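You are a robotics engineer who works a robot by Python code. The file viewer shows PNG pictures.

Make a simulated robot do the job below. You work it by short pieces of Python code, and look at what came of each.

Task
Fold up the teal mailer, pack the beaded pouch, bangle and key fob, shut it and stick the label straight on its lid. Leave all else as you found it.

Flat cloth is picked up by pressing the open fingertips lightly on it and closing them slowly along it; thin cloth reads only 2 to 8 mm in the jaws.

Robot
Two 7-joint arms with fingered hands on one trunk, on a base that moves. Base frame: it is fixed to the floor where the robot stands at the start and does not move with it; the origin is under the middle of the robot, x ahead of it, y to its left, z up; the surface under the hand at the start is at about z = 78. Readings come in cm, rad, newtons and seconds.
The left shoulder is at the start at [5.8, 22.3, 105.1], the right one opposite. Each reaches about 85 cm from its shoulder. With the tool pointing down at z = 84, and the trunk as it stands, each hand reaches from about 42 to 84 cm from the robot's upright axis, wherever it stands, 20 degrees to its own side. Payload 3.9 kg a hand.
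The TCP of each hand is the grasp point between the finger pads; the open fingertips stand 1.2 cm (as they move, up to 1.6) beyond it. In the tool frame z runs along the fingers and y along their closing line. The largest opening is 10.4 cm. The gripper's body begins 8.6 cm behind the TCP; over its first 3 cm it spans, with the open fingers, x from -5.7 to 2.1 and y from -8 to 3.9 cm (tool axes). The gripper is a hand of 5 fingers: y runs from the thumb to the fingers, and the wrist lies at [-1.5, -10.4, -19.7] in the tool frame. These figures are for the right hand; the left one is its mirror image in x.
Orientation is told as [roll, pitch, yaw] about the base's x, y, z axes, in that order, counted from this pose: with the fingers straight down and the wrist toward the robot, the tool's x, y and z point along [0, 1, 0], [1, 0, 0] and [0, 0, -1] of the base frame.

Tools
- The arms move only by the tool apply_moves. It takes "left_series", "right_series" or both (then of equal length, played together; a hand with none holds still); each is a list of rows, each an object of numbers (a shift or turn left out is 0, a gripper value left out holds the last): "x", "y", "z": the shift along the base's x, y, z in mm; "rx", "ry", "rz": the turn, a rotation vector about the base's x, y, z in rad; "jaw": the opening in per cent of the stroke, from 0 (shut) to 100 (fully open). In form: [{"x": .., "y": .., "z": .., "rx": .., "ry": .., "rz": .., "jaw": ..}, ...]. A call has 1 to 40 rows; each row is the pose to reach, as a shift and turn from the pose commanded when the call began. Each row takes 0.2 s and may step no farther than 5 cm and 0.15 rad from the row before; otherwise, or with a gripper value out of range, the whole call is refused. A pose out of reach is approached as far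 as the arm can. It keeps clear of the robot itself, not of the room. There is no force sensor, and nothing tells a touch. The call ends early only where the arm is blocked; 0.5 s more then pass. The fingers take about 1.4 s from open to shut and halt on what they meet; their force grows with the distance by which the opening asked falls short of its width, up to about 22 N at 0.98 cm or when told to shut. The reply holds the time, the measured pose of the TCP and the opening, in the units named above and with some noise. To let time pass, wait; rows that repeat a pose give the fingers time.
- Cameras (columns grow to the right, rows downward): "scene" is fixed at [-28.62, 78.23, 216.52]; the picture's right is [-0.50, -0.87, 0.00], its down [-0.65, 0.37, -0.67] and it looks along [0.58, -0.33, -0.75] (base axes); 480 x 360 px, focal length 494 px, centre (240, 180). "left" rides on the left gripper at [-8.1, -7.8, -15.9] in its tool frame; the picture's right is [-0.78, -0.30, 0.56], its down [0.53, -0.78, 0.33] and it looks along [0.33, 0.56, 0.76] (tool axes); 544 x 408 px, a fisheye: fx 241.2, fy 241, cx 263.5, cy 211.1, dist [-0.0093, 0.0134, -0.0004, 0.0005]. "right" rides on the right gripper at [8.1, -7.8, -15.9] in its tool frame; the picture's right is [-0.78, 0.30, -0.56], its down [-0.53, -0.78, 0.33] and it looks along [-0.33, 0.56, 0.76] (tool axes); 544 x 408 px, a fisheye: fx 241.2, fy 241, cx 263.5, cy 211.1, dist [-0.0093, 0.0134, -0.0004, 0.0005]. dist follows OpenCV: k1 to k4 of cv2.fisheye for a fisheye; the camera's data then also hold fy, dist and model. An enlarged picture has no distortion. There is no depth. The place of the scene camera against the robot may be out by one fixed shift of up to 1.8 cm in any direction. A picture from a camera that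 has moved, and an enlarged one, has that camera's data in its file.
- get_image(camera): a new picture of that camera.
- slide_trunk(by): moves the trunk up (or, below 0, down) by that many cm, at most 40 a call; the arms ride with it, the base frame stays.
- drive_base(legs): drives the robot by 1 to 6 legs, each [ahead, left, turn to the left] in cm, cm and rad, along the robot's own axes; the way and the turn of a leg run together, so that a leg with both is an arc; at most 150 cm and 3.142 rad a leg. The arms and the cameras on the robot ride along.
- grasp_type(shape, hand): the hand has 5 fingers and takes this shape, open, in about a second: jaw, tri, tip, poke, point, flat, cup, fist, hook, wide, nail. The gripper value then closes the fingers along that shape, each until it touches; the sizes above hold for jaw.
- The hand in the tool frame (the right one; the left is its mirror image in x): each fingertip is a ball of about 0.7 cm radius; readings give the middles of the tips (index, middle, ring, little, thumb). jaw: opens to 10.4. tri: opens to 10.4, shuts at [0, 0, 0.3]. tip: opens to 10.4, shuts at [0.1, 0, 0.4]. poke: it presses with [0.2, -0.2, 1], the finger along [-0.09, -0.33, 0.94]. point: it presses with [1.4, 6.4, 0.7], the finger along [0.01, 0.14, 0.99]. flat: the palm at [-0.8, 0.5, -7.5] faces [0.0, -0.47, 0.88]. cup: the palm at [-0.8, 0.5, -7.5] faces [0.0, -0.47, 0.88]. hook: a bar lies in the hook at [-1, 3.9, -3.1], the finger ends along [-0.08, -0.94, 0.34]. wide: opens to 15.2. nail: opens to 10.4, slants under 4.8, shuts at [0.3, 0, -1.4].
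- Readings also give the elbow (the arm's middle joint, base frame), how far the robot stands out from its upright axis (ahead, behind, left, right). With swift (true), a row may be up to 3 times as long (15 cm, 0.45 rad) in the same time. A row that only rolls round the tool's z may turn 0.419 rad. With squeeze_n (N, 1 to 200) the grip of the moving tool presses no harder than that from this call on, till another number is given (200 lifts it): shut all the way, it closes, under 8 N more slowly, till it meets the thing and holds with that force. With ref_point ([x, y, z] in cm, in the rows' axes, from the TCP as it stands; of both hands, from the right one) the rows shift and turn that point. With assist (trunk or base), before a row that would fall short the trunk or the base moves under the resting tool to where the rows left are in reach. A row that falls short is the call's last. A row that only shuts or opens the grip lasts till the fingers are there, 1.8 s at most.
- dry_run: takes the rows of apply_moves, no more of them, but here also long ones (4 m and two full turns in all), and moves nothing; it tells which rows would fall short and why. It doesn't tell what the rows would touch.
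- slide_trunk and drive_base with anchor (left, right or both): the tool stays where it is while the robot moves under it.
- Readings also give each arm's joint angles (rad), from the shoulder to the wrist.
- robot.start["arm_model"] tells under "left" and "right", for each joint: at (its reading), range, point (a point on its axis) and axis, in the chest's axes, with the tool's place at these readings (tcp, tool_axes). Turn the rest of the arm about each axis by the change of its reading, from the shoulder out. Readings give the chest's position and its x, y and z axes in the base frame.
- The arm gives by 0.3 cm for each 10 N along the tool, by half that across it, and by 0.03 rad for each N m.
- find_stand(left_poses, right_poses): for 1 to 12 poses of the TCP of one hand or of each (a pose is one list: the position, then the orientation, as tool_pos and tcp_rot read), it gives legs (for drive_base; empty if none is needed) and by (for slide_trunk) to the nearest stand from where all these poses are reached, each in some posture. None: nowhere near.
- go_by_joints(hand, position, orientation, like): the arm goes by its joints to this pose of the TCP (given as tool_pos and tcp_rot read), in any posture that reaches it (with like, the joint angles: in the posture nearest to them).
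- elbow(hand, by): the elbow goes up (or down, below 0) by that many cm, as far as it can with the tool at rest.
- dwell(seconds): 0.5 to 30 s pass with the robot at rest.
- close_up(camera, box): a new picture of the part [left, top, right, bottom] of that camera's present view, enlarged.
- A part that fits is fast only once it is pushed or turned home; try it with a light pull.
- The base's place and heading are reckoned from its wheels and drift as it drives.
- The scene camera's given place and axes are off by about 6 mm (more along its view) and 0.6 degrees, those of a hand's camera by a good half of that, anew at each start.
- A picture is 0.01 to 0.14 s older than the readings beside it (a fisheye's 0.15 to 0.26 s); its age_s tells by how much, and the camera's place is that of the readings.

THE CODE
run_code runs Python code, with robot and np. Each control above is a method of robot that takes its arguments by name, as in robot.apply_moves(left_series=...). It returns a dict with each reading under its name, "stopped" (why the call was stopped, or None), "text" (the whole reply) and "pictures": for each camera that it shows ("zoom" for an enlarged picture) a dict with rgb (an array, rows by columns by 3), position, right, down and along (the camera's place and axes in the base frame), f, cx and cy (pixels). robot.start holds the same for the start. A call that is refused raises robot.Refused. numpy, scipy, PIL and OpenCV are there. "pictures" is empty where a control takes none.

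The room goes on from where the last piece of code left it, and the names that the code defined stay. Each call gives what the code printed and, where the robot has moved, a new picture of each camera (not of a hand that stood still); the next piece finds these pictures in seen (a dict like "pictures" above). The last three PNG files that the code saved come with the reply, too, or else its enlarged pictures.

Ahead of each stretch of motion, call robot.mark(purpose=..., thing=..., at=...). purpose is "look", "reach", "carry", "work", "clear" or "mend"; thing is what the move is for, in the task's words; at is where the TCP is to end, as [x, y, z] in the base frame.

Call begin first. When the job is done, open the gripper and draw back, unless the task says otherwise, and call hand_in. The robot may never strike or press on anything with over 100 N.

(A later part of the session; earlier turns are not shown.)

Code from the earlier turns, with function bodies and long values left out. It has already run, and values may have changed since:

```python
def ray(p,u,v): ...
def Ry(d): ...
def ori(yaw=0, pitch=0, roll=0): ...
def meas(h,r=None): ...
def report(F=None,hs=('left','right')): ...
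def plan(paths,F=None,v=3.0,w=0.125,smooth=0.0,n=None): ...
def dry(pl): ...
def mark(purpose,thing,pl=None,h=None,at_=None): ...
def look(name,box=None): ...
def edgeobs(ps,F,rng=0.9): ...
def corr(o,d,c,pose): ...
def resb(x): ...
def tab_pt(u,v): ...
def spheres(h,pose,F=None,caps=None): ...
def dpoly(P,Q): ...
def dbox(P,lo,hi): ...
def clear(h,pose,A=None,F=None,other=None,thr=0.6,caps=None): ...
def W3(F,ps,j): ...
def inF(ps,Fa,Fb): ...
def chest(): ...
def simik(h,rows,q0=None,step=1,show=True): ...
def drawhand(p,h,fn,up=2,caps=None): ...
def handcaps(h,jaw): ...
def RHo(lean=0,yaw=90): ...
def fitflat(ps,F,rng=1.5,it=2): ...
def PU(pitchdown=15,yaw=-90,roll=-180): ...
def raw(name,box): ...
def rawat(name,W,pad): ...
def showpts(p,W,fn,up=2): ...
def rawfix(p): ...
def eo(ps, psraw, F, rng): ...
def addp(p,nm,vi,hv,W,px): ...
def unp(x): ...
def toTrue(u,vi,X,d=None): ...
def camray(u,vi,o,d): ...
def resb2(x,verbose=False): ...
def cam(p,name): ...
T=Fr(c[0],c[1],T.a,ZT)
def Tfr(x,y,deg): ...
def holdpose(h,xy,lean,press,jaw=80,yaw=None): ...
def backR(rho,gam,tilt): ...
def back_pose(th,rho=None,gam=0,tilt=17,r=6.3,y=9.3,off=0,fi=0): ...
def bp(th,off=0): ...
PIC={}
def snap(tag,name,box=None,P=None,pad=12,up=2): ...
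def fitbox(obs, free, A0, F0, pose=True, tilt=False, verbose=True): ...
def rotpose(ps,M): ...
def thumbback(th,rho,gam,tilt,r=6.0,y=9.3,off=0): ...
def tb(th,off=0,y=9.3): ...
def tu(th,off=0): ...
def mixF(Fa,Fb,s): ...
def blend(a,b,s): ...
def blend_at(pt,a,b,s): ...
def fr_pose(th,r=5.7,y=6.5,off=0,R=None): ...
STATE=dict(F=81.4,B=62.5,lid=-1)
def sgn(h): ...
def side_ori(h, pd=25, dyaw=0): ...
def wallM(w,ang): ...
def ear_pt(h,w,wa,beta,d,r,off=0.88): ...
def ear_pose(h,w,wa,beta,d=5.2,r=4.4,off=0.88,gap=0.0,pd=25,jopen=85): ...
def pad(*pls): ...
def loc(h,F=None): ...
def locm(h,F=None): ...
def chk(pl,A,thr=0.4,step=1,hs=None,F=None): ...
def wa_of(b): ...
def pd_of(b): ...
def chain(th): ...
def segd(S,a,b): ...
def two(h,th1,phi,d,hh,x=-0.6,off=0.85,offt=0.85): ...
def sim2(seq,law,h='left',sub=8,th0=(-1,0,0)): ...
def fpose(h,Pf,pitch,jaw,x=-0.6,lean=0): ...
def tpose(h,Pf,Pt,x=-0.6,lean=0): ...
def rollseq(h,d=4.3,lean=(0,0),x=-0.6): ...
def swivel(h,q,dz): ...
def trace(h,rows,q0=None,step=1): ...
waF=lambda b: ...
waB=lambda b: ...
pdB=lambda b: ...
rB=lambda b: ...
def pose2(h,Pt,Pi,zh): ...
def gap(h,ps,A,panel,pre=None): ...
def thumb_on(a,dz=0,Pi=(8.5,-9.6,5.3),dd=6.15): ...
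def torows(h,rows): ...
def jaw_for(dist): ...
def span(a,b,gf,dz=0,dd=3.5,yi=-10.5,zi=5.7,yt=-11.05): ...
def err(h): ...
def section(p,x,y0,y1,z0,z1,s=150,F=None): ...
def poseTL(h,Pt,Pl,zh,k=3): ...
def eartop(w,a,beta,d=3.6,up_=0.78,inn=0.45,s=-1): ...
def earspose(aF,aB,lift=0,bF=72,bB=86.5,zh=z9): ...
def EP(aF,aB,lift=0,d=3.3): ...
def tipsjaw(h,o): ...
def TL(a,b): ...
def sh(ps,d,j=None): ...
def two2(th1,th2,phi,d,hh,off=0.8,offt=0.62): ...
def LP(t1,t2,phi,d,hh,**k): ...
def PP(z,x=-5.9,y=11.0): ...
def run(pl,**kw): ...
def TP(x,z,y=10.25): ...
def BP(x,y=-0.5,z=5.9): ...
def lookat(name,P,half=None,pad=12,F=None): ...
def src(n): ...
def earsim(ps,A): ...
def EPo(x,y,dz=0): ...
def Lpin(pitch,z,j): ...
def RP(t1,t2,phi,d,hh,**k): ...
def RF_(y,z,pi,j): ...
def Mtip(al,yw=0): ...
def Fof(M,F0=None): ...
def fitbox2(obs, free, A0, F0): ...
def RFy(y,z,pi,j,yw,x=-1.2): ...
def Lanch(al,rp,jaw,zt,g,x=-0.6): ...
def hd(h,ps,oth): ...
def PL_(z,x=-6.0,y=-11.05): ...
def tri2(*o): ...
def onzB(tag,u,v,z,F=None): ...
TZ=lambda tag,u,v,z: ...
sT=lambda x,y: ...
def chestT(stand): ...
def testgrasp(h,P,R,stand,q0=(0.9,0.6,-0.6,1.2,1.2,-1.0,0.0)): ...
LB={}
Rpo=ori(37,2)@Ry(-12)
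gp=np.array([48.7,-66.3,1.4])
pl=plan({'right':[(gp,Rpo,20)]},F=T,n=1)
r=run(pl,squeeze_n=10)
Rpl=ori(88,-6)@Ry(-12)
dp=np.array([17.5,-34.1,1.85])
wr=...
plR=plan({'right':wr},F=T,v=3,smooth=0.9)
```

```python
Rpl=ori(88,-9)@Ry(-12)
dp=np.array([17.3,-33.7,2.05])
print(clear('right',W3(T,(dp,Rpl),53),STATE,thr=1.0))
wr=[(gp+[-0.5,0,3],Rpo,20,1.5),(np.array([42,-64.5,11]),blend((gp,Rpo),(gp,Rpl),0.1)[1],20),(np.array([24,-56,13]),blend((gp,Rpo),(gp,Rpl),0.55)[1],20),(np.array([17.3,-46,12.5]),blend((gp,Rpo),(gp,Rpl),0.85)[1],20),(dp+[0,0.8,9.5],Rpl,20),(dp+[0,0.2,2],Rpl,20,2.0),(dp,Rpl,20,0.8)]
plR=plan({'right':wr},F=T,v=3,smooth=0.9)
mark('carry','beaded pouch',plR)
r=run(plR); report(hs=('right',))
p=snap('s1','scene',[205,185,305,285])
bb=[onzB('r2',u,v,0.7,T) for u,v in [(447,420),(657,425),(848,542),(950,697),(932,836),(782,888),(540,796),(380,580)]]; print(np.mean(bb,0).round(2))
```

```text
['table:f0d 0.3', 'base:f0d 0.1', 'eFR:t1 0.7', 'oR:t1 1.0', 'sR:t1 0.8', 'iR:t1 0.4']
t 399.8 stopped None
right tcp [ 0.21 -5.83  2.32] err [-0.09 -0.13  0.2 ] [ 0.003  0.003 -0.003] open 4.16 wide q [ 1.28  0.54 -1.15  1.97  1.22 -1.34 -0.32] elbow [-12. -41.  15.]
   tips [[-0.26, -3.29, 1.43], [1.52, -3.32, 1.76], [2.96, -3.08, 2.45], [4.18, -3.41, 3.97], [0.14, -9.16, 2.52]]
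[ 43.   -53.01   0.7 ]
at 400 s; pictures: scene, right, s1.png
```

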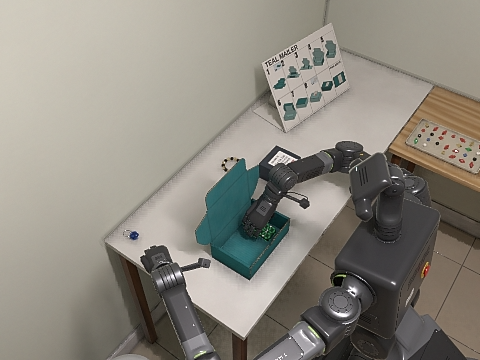

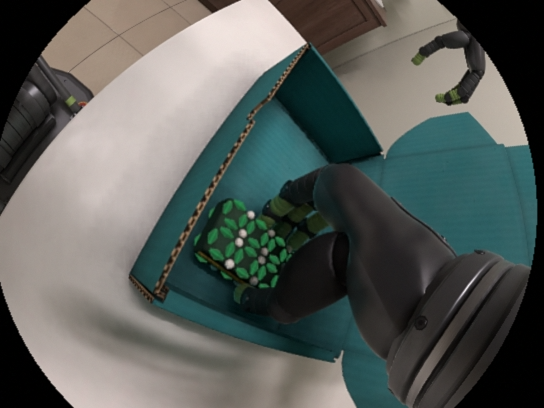

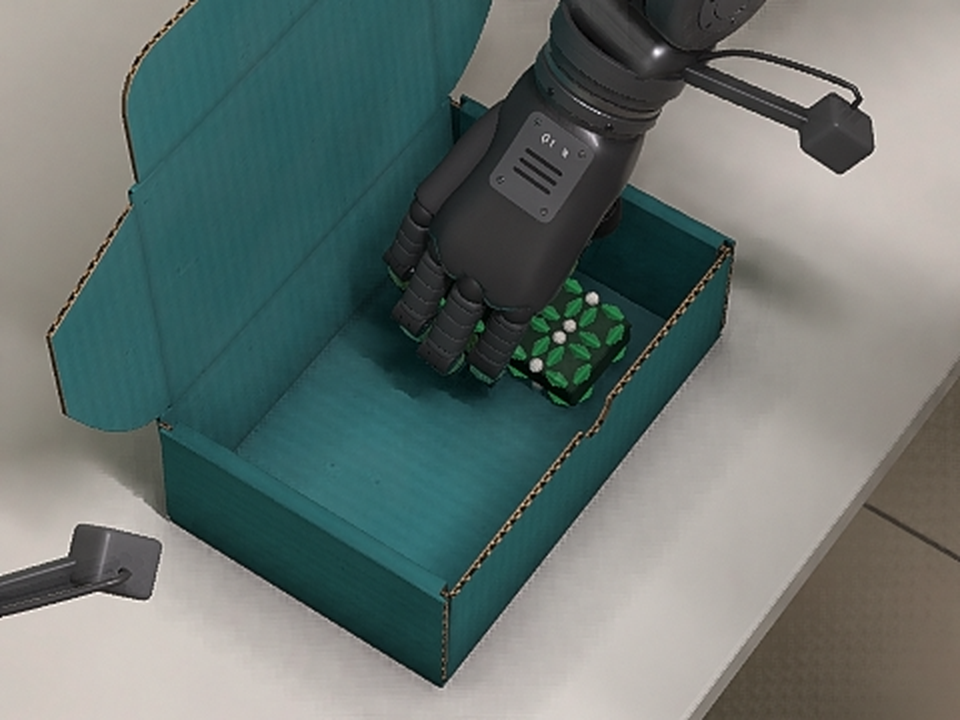

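```python
Rb=ori(20,0.7)@Ry(-3); gb=np.array([43.2,-52.9,1.05])
bl=lambda u: blend((gp,Rpl),(gp,Rb),u)[1]
wr=[(dp+[0,0.1,0.1],Rpl,54,0.3),(dp+[0,0.8,9.0],Rpl,56),(np.array([17.3,-45,12.0]),bl(0.15),62),(np.array([26,-55,12]),bl(0.55),80),(np.array([41.5,-54,9.5]),bl(0.95),98),(gb+[0,0,3],Rb,98,2.0),(gb,Rb,98,0.9)]
plR=plan({'right':wr},F=T,v=3,smooth=0.9); print(len(plR['right']),[round(x[2]) for x in plR['right'][:6]])
chk(plR,STATE,thr=1.5); dry(plR)
```

```text
27 [27, 41, 54, 55, 55, 56]
0 right ['table:f0d 0.5', 'base:f0d 0.3', 'sR:t1 1.3', 'iR:t1 1.3']
1 right ['table:f0d 0.4', 'base:f0d 0.3', 'eFR:t1 1.2', 'eBR:t1 1.5', 'oR:t1 1.5', 'sR:t1 1.1', 'iR:t1 0.9']
2 right ['table:f0d 1.2', 'base:f0d 1.1', 'eFR:t1 0.9', 'eBR:t1 1.2', 'oR:t1 1.1', 'sR:t1 0.8', 'iR:t1 0.5']
3 right ['oR:t1 1.3', 'sR:t1 0.7', 'iR:t1 0.7']
10 right ['dR:f3d 0.6']
11 right ['dR:f2m 0.1']
12 right ['dR:f1p 1.4']
24 right ['table:td 1.3']
25 right ['table:td 0.4']
26 right ['table:td -0.0']
dry 27 every row is in reach
right fingertips at the last pose, as now bent (base frame): [[88.0, 19.8, 78.9], [89.2, 18.6, 79.0], [90.3, 17.5, 79.5], [91.0, 16.1, 80.7], [84.1, 15.1, 79.0]]
at 400 s; pictures: scene
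```

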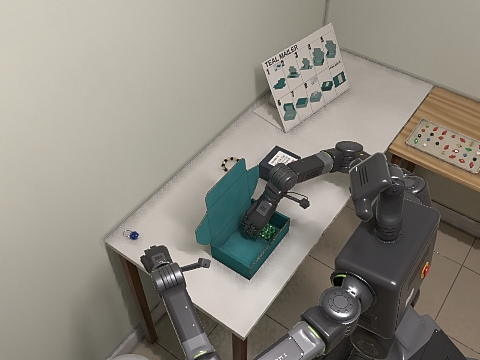

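```python
pl=plan({'right':[(dp,Rpl,54)]},F=T,n=1)
mark('clear','beaded pouch',pl); r=run(pl)
wr=[(dp+[0,0.8,9.0],Rpl,56),(np.array([16.3,-48,12.0]),bl(0.2),62),(np.array([25,-57,12]),bl(0.55),80),(np.array([41.5,-54.5,9.5]),bl(0.95),98),(gb+[0,0,3],Rb,98,2.0),(gb,Rb,98,0.9)]
plR=plan({'right':wr},F=T,v=3,smooth=0.9)
chk({'right':plR['right'][4:-2]},STATE,thr=1.5)
mark('reach','bangle',plR)
r=run(plR); report(T,hs=('right',))
p=snap('r1','right',[170,130,380,370])
p=snap('s1','scene',[205,185,305,285])
```

```text
19 right ['table:td 1.3']
t 406.6 stopped None
right tcp [ 43.16 -52.95   1.17] err [-0.04 -0.05  0.12] [ 0.003 -0.002  0.002] open 9.78 wide q [ 1.34  0.54 -0.99  1.13  0.98 -1.08  0.1 ] elbow [  5. -69.  17.]
   tips [[48.29, -50.48, 0.9], [49.03, -51.99, 0.92], [49.69, -53.5, 1.38], [49.77, -54.97, 3.36], [37.63, -54.87, 0.88]]
at 407 s; pictures: scene, right, r1.png, s1.png
```

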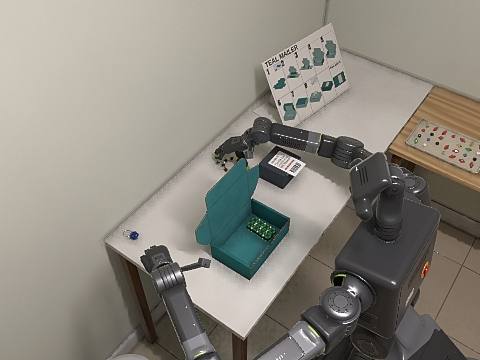

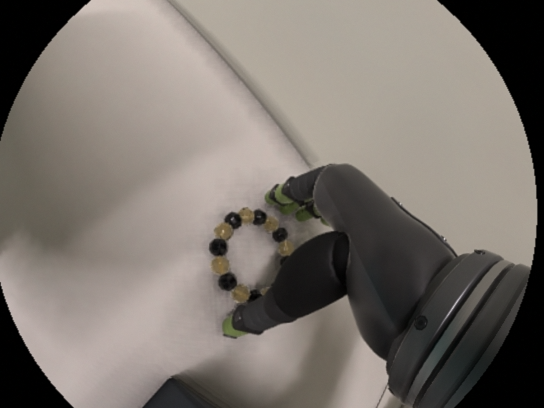

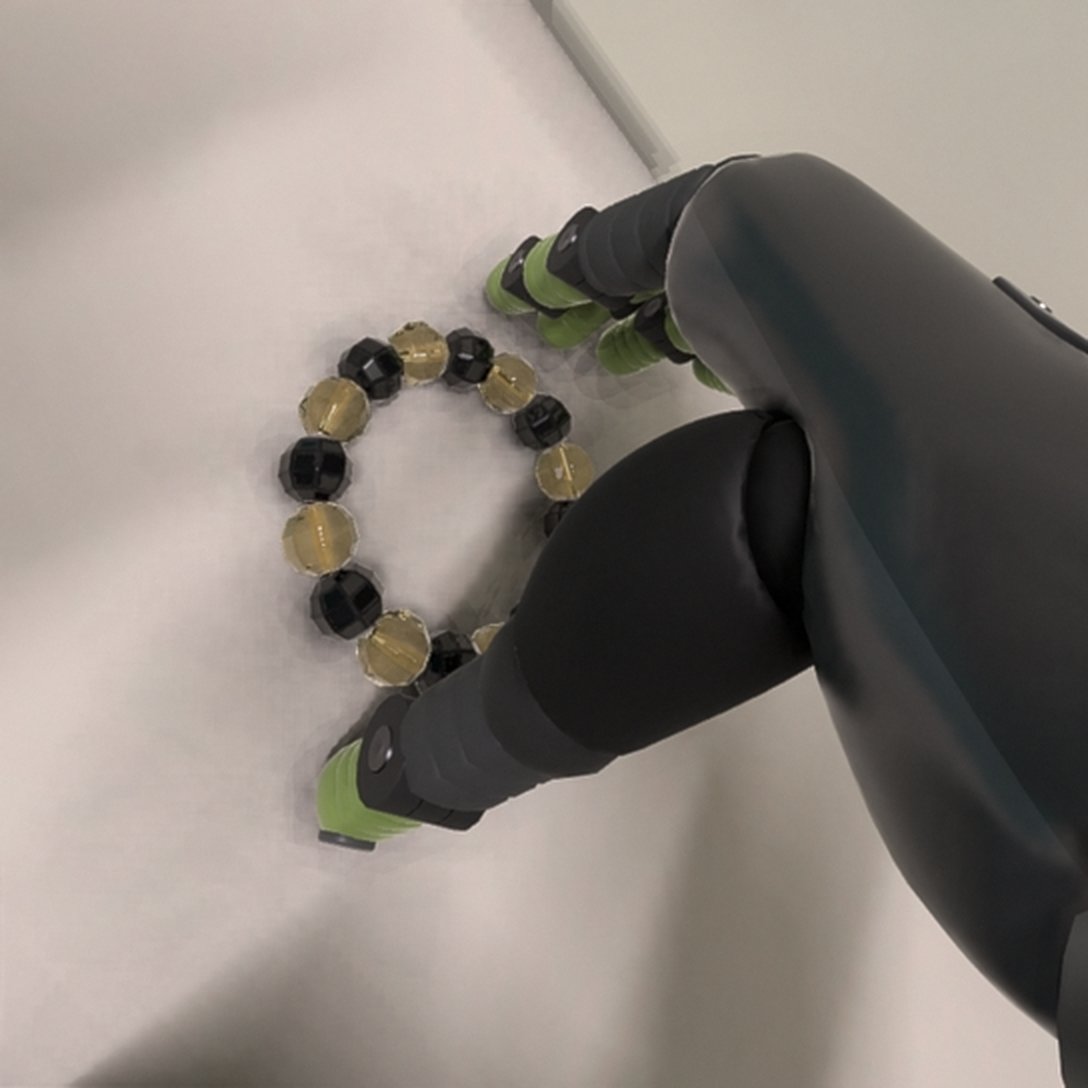

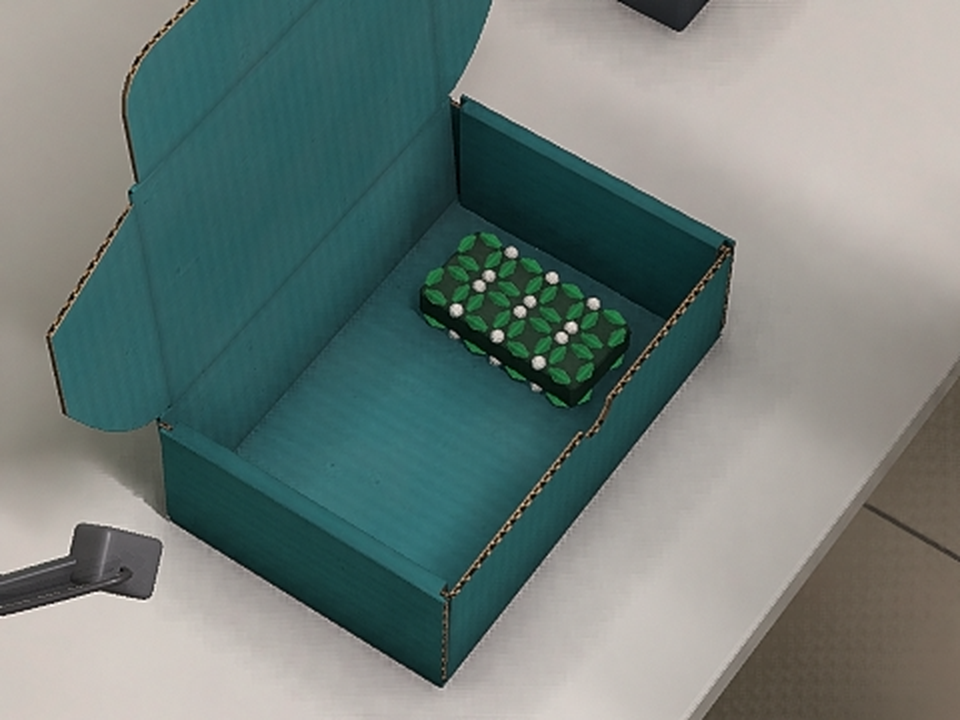

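```python
gb2=gb+[0,0,-0.18]
pl={'right':plan({'right':[(gb2,Rb,92)]},F=T,n=1)['right']+[W3(T,(gb2,Rb),55)]}
mark('reach','bangle',pl); r=run(pl,squeeze_n=8); report(T,hs=('right',))
pl=plan({'right':[(gb2+[-0.3,0,3.5],Rb,55)]},F=T,v=1.2)
mark('carry','bangle',pl); r=run(pl); report(T,hs=('right',))
p=snap('r1','right',[170,130,380,370])
p=snap('s1','scene',[205,130,265,190])
```

```text
t 407.9 stopped None
right tcp [ 43.16 -52.97   1.08] err [-0.04 -0.07  0.21] [0.001 0.004 0.001] open 8.04 wide q [ 1.34  0.53 -0.99  1.12  0.98 -1.08  0.1 ] elbow [  6. -69.  17.]
   tips [[47.36, -50.76, 0.58], [47.97, -52.39, 0.71], [48.06, -54.14, 1.1], [48.77, -55.49, 2.58], [39.08, -54.53, 0.57]]
t 409.2 stopped None
right tcp [ 42.91 -52.92   4.56] err [ 0.01 -0.02  0.19] [ 0.003 -0.001  0.001] open 7.84 wide q [ 1.38  0.55 -0.97  1.16  1.   -1.15  0.12] elbow [  6. -69.  18.]
   tips [[47.11, -50.71, 4.08], [47.72, -52.34, 4.21], [47.81, -54.09, 4.6], [48.51, -55.44, 6.08], [38.92, -54.4, 4.26]]
at 409 s; pictures: scene, right, r1.png, s1.png
```

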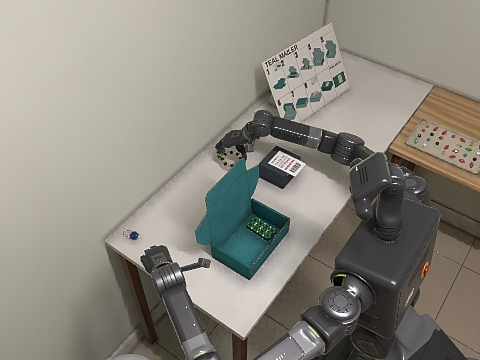

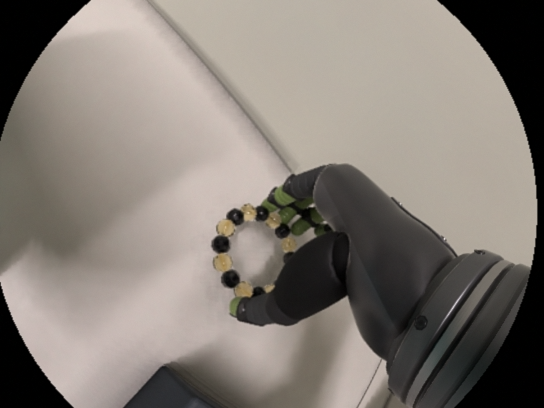

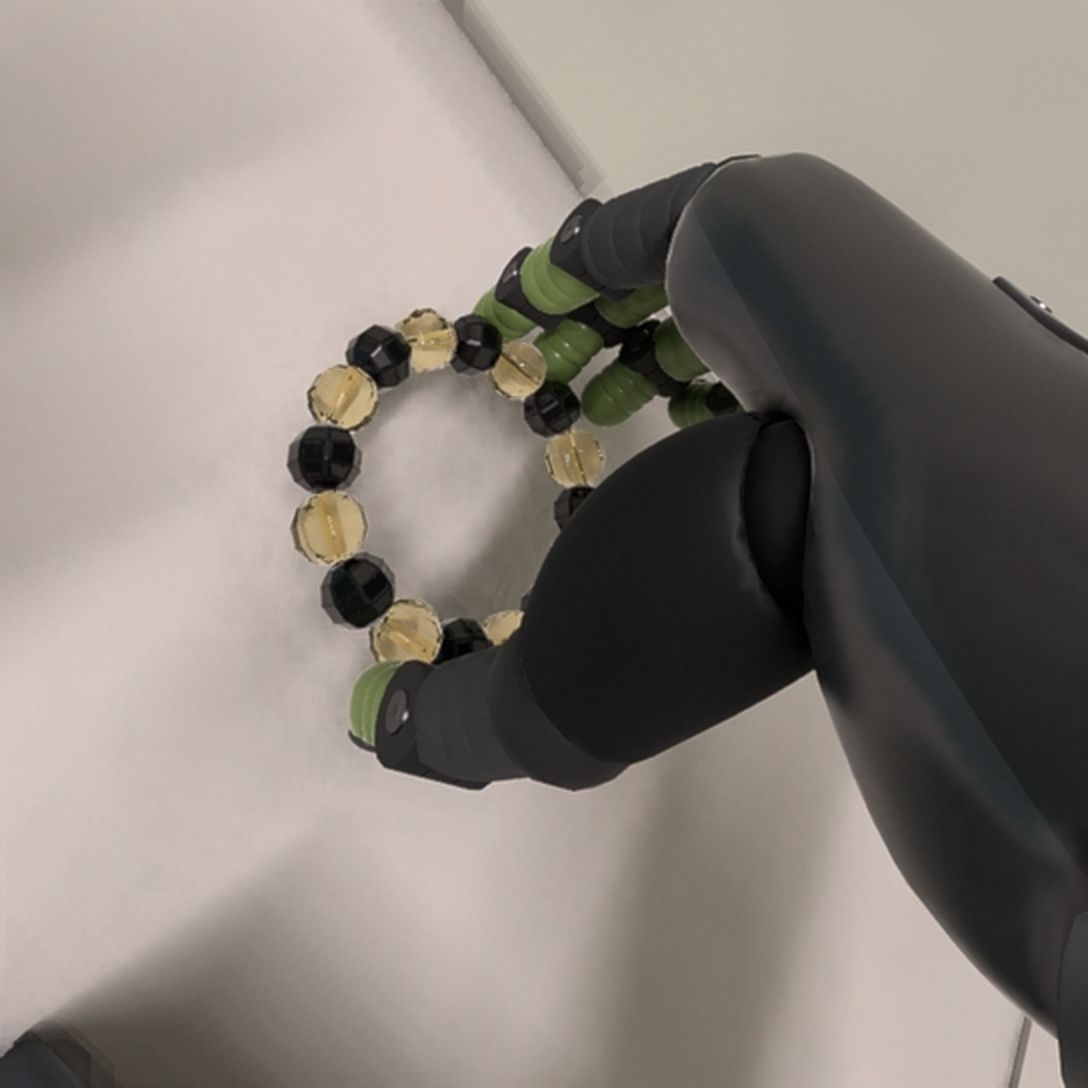

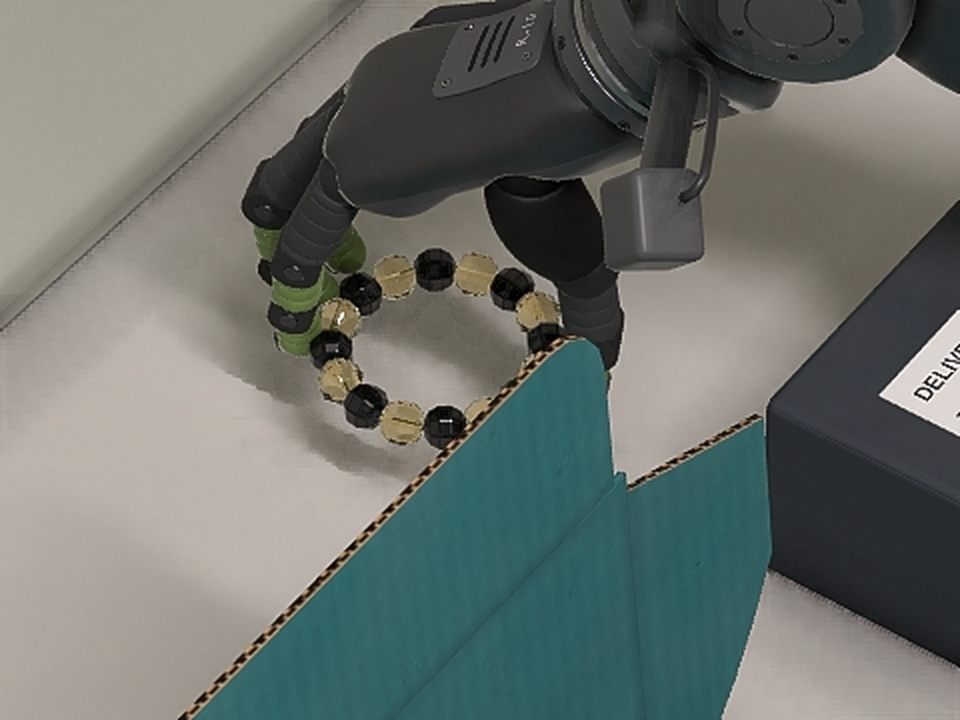

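```python
Rb2=ori(28,0.7)@Ry(-3); Rb3=ori(40,0.7)@Ry(-3)
db=np.array([17.1,-26.5,1.1])
wr=[(np.array([40,-55,11]),Rb,55),(np.array([25,-57,12]),Rb2,55),(np.array([16.3,-48,11.5]),Rb3,55),(np.array([16.8,-33,11]),Rb3,55),(db+[0,0,8.5],Rb2,55),(db+[0,0,2],Rb2,55,2.0),(db,Rb2,55,0.8)]
plR=plan({'right':wr},F=T,v=2.8,smooth=0.9); print(len(plR['right']))
chk({'right':[(a,b,78) for a,b,c in plR['right']][:-2]},STATE,thr=1.3); print(clear('right',W3(T,(db,Rb2),90),STATE,thr=1.5)); dry(plR); trace('right',plR['right'],step=5)
```

```text
28
20 right ['lid:f3d 1.2']
21 right ['lid:f3d 1.2']
22 right ['lid:f3d 1.0']
23 right ['B:f3d 0.9', 'lid:f3d 1.0']
24 right ['B:f3d 0.8', 'lid:f3m 1.1']
25 right ['table:f0d 1.2', 'base:f0d 1.0', 'B:f3d 0.7']
['table:f1d 0.0', 'base:f1d -0.1', 'B:f3d 0.2']
dry 28 every row is in reach
right fingertips at the last pose, as now bent (base frame): [[54.1, 34.6, 78.9], [55.5, 33.6, 79.1], [56.4, 32.2, 79.4], [57.8, 31.5, 80.9], [49.1, 27.1, 79.0]]
0 0.0 [ 1.39  0.57 -0.97  1.2   1.   -1.18  0.13] el [-11. -42.  19.] wr [ 15. -29.  25.] 54.0
5 0.0 [ 1.38  0.86 -0.93  1.66  1.15 -1.32  0.24] el [-17. -49.  20.] wr [  6. -33.  31.] 45.0
10 0.0 [ 1.33  1.07 -0.93  2.11  1.27 -1.31  0.35] el [-23. -54.  22.] wr [ -5. -31.  31.] 35.0
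15 0.0 [ 1.43  0.82 -1.08  2.25  1.14 -1.41  0.63] el [-16. -48.  21.] wr [ -8. -20.  31.] 31.0
20 0.0 [ 1.58  0.37 -1.33  2.07  0.91 -1.54  1.06] el [ -8. -35.  23.] wr [-9. -6. 30.] 36.0
25 0.0 [ 1.52  0.33 -1.53  2.02  0.74 -1.44  1.2 ] el [ -8. -34.  20.] wr [-9. -4. 22.] 37.0
27 0.0 [ 1.51  0.33 -1.56  2.02  0.72 -1.41  1.21] el [ -8. -34.  20.] wr [-9. -4. 21.] 37.0
at 409 s; pictures: scene
```

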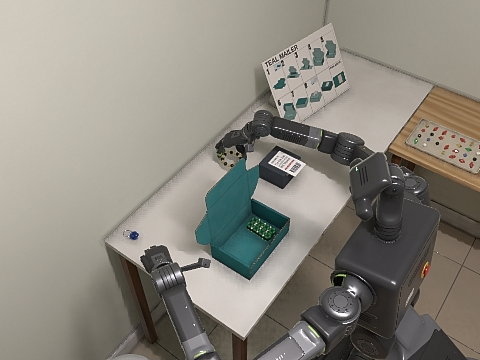

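```python
db=np.array([16.5,-26.5,1.05])
wr=[(np.array([40,-55,11]),Rb,55),(np.array([25,-57,12]),Rb2,55),(np.array([16.3,-48,11.5]),Rb3,55),(np.array([16.4,-33,11]),Rb3,55),(db+[0,0,8.5],Rb2,55),(db+[0,0,2],Rb2,55,2.0),(db,Rb2,55,0.8)]
plR=plan({'right':wr},F=T,v=2.8,smooth=0.9)
mark('carry','bangle',plR); r=run(plR); report(hs=('right',))
p=snap('r1','right',[150,100,400,380])
p=snap('s1','scene',[205,185,305,285])
```

```text
t 415.0 stopped None
right tcp [-0.68  1.44  1.5 ] err [-0.18 -0.06  0.38] [-0.001  0.003  0.   ] open 7.67 wide q [ 1.26  0.3  -1.3   2.05  0.6  -1.59  1.02] elbow [-10. -33.  13.]
   tips [[3.17, 4.08, 1.01], [3.9, 2.59, 1.16], [4.33, 0.95, 1.52], [5.22, -0.28, 3.01], [-4.43, -0.58, 1.22]]
at 415 s; pictures: scene, right, r1.png, s1.png
```

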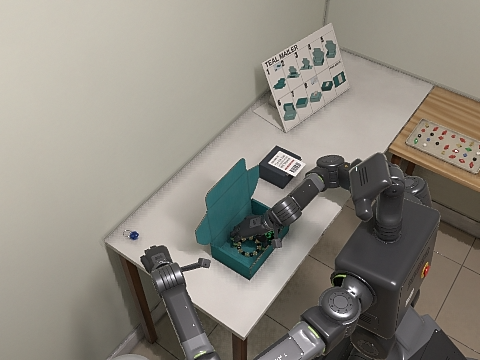

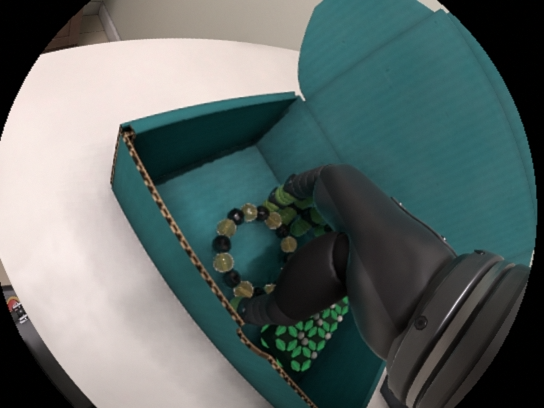

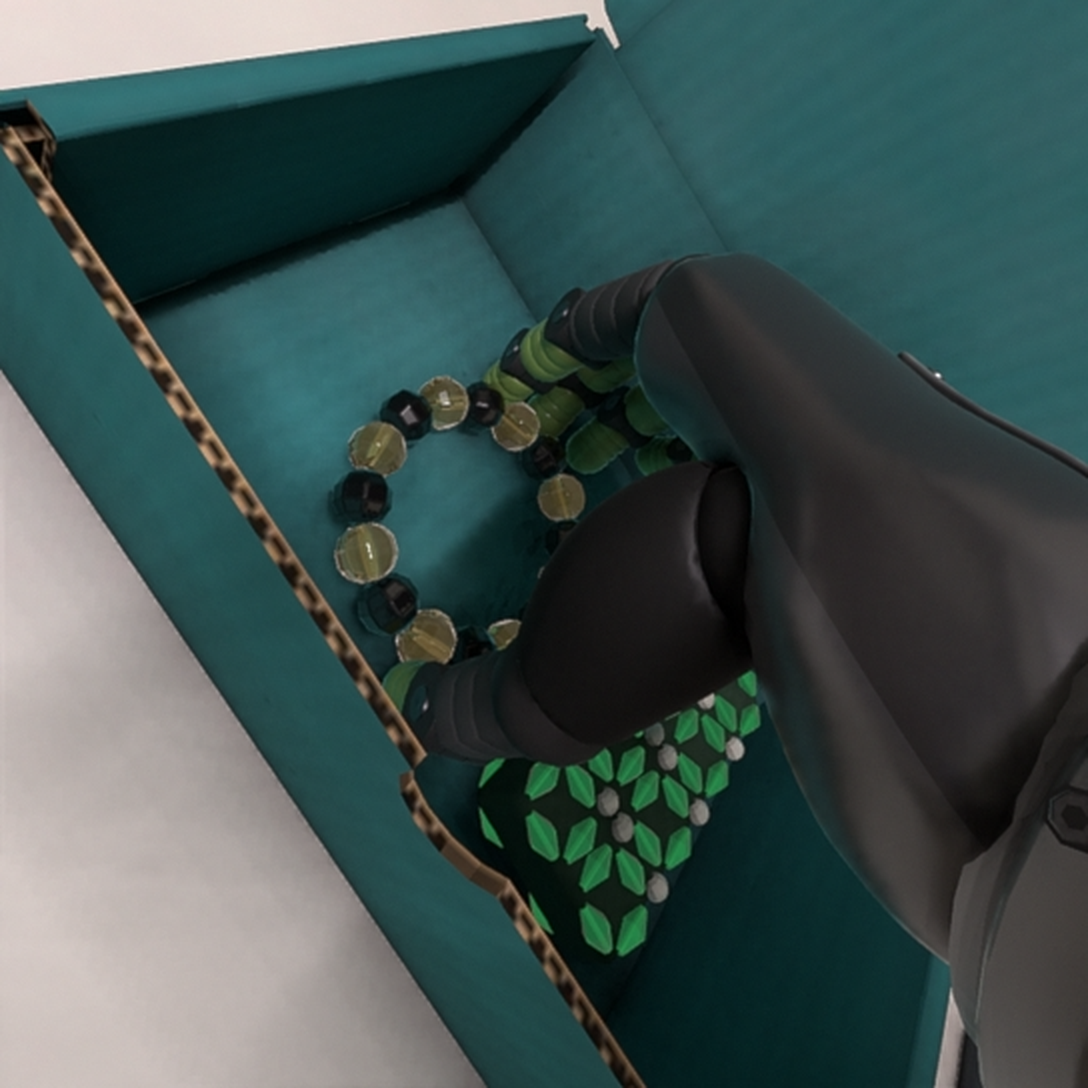

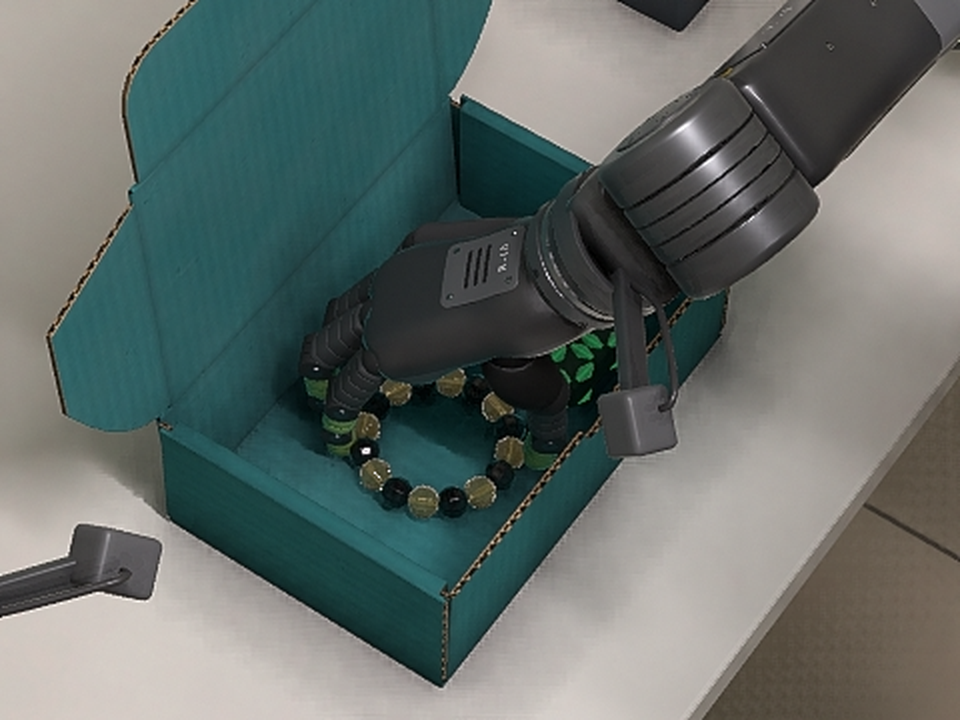

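```python
fb=np.array([50.2,-7.05,1.5])
for yw,pi,ln in [(-50,5,20),(-55,5,25),(-45,6,20),(-60,4,28)]:
    R=ori(yw,pi)@Ry(ln); tp=tipsjaw('left',2.9)
    print(yw,pi,ln,testgrasp('left',fb,R,(-27,-31)),(tp@R.T).round(1).tolist())
```

```text
-50 5 20 (np.float64(0.0), [1.38, 0.35, -0.77, 0.66, 1.15, -0.93, -0.94], [8.0, 1.0, 18.0], [38.0, -1.0, 20.0], np.float64(61.0)) [[1.1, -2.0, -0.4], [2.3, -0.9, 0.2], [3.4, -0.0, 1.1], [4.1, 0.7, 2.6], [-1.3, 1.7, -0.4]]
-55 5 25 (np.float64(0.0), [1.35, 0.38, -0.77, 0.73, 1.16, -0.9, -1.02], [8.0, 2.0, 17.0], [38.0, -1.0, 19.0], np.float64(60.0)) [[0.9, -2.0, -0.4], [2.2, -1.1, 0.3], [3.3, -0.3, 1.3], [4.0, 0.3, 2.9], [-1.2, 1.9, -0.4]]
-45 6 20 (np.float64(0.0), [1.36, 0.37, -0.8, 0.74, 1.08, -0.89, -0.76], [8.0, 2.0, 17.0], [38.0, -2.0, 19.0], np.float64(60.0)) [[1.2, -1.9, -0.3], [2.3, -0.7, 0.2], [3.3, 0.3, 1.2], [4.0, 1.1, 2.7], [-1.5, 1.6, -0.5]]
-60 4 28 (np.float64(0.0), [1.34, 0.39, -0.76, 0.74, 1.2, -0.9, -1.15], [7.0, 2.0, 17.0], [37.0, -1.0, 19.0], np.float64(60.0)) [[0.8, -2.1, -0.5], [2.1, -1.3, 0.3], [3.2, -0.7, 1.4], [3.9, -0.2, 3.1], [-1.0, 2.0, -0.4]]
at 415 s; pictures: none, as the robot has not moved
```

```python
pl=plan({'right':[(db+[0,0,0.1],Rb2,89)]},F=T,n=1)
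mark('clear','bangle',at_=T.w(db+[0,0,9])); r=run(pl,squeeze_n=200)
plR=plan({'right':[(db+[-0.2,0,9.5],Rb2,85),(np.array([16.5,-36,13]),ori(50,10),70),(np.array([17,-47,15]),ori(70,25),55)]},F=T,v=2.8,smooth=0.9)
Rf=ori(-55,5)@Ry(22); gf_=np.array([50.2,-7.0,1.75])
plL=plan({'left':[(gf_+[-5,1.5,8.5],Rf,55),(gf_+[0,0,3.5],Rf,55,2.0),(gf_,Rf,55,1.0)]},F=T,v=2.8,smooth=0.9)
pl=pad(plR,plL); print(len(plR['right']),len(plL['left']))
chk(pl,STATE,thr=0.7); dry(pl)
mark('reach','key fob',pl,'left'); r=run(pl); report(T)
p=snap('l1','left',[170,130,380,370])
p=snap('s1','scene',[205,185,305,285])
```

```text
12 16
15 left ['table:td 0.4']
dry 16 every row is in reach
left fingertips at the last pose, as now bent (base frame): [[76.5, 60.1, 79.6], [77.3, 61.5, 80.2], [77.9, 62.6, 81.2], [78.5, 63.4, 82.9], [70.6, 64.2, 79.2]]
right fingertips at the last pose, as now bent (base frame): [[59.2, 17.0, 95.2], [60.9, 16.9, 95.1], [62.5, 16.7, 95.3], [64.1, 16.0, 96.7], [60.6, 7.2, 90.7]]
t 420.5 stopped None
left tcp [50.28 -6.79  1.8 ] err [0.08 0.21 0.05] [ 0.002  0.001 -0.001] open 5.72 jaw q [ 1.55  0.45 -1.35  0.66  1.7  -0.77 -1.03] elbow [ 8.  4. 22.]
   tips [[51.97, -9.97, 1.54], [53.22, -8.96, 2.14], [54.37, -8.18, 3.21], [55.11, -7.69, 4.78], [48.37, -3.65, 1.16]]
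right tcp [ 17.15 -47.06  15.16] err [ 0.15 -0.06  0.16] [ 0.001  0.001 -0.004] open 5.72 wide q [ 0.98  1.12 -0.6   2.07  1.92 -0.97 -0.52] elbow [-10. -82.  18.]
   tips [[17.82, -43.6, 16.32], [19.33, -44.23, 16.32], [20.76, -44.98, 16.68], [21.87, -45.99, 17.51], [16.08, -49.98, 13.34]]
at 420 s; pictures: scene, right, left, l1.png, s1.png
```

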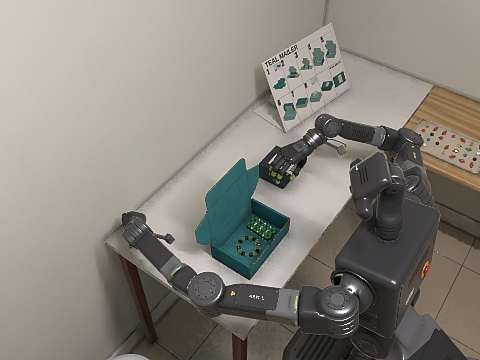

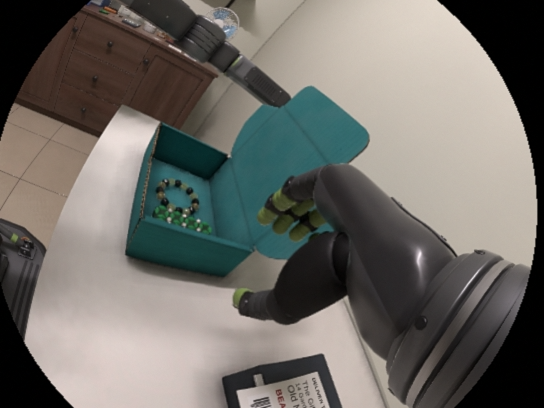

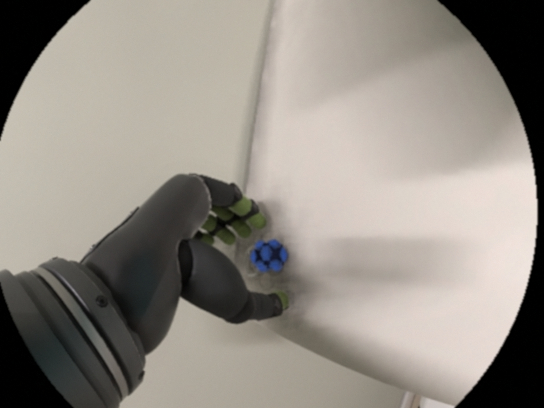

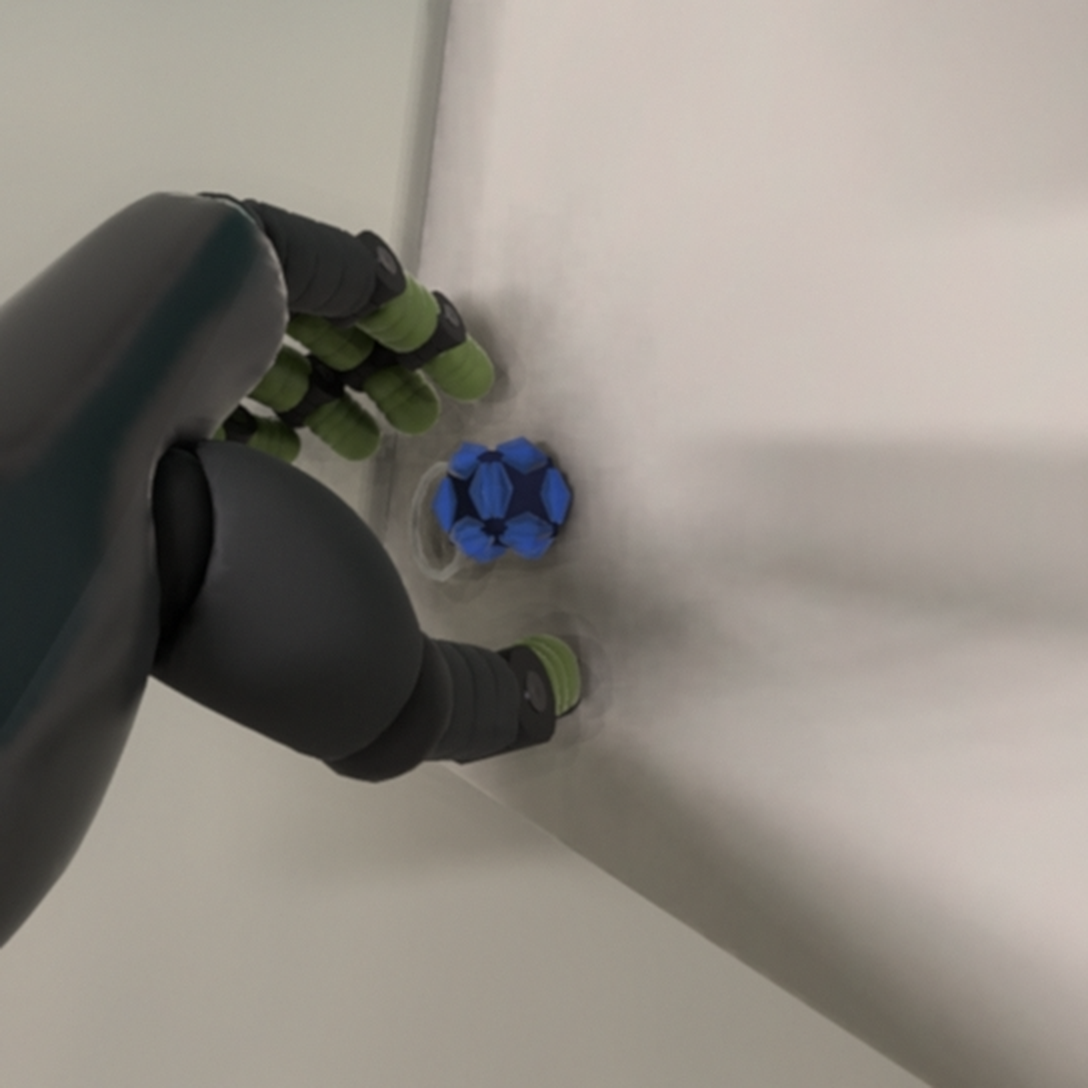

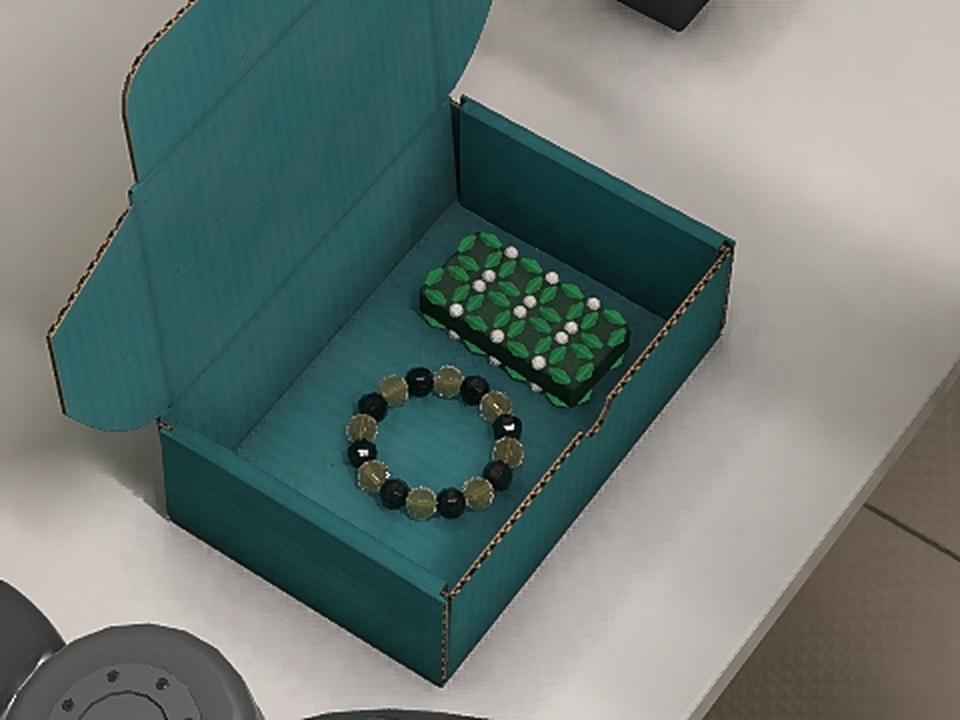

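```python
for z in (1.2,1.5): print(z,onzB('l1',503,500,z,T).round(2))
p=PIC['l1']; d=ray(p,503/2,250); d2=ray(p,571/2,250); dist=np.linalg.norm(T.w(onzB('l1',503,500,1.4,T))-p['position']); print('radius',dist*np.linalg.norm(d-d2))
pm,Rm=meas('left'); print('tool',(Rm.T@(T.w(onzB('l1',503,500,1.35,T))-pm)).round(2))
print('bangle in box',np.mean([onzB('s1',u,v,0.9) for u,v in [(448,381),(421,502),(362,428),(508,454)]],0).round(2))
```

```text
1.2 [49.9  -7.23  1.2 ]
1.5 [49.47 -7.24  1.5 ]
radius 1.4955897179889808
tool [-0.86 -0.01  0.14]
bangle in box [-0.07  1.84  0.9 ]
at 420 s; pictures: none, as the robot has not moved
```

```python
g2=gf_+[-0.3,-0.4,-0.42]
pl={'left':plan({'left':[(g2,Rf,42)]},F=T,n=2)['left']+[W3(T,(g2,Rf),5)]}
mark('reach','key fob',pl); r=run(pl,squeeze_n=7); report(T,hs=('left',))
pl=plan({'left':[(g2+[-0.7,0.2,3.5],Rf,5)]},F=T,v=1.2)
mark('carry','key fob',pl); r=run(pl); report(T,hs=('left',))
p=snap('l1','left',[170,130,380,370])
p=snap('s1','scene',[110,205,170,255])
```

```text
t 422.5 stopped None
left tcp [50.   -7.28  1.3 ] err [ 0.1   0.12 -0.03] [ 0.002  0.001 -0.001] open 2.25 jaw q [ 1.54  0.45 -1.35  0.69  1.69 -0.75 -1.01] elbow [ 8.  4. 22.]
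   tips [[50.73, -9.03, 0.85], [52.11, -8.42, 1.52], [52.8, -6.87, 2.44], [53.73, -6.39, 4.11], [49.06, -5.79, 0.88]]
t 423.8 stopped None
left tcp [49.18 -6.96  4.81] err [-0.02  0.24 -0.02] [ 0.002  0.001 -0.001] open 2.24 jaw q [ 1.58  0.52 -1.36  0.81  1.65 -0.8  -0.91] elbow [ 7.  6. 23.]
   tips [[49.86, -8.76, 4.38], [51.24, -7.92, 5.03], [51.99, -6.55, 5.95], [52.69, -6.01, 7.6], [48.32, -5.49, 4.47]]
at 424 s; pictures: scene, left, l1.png, s1.png
```

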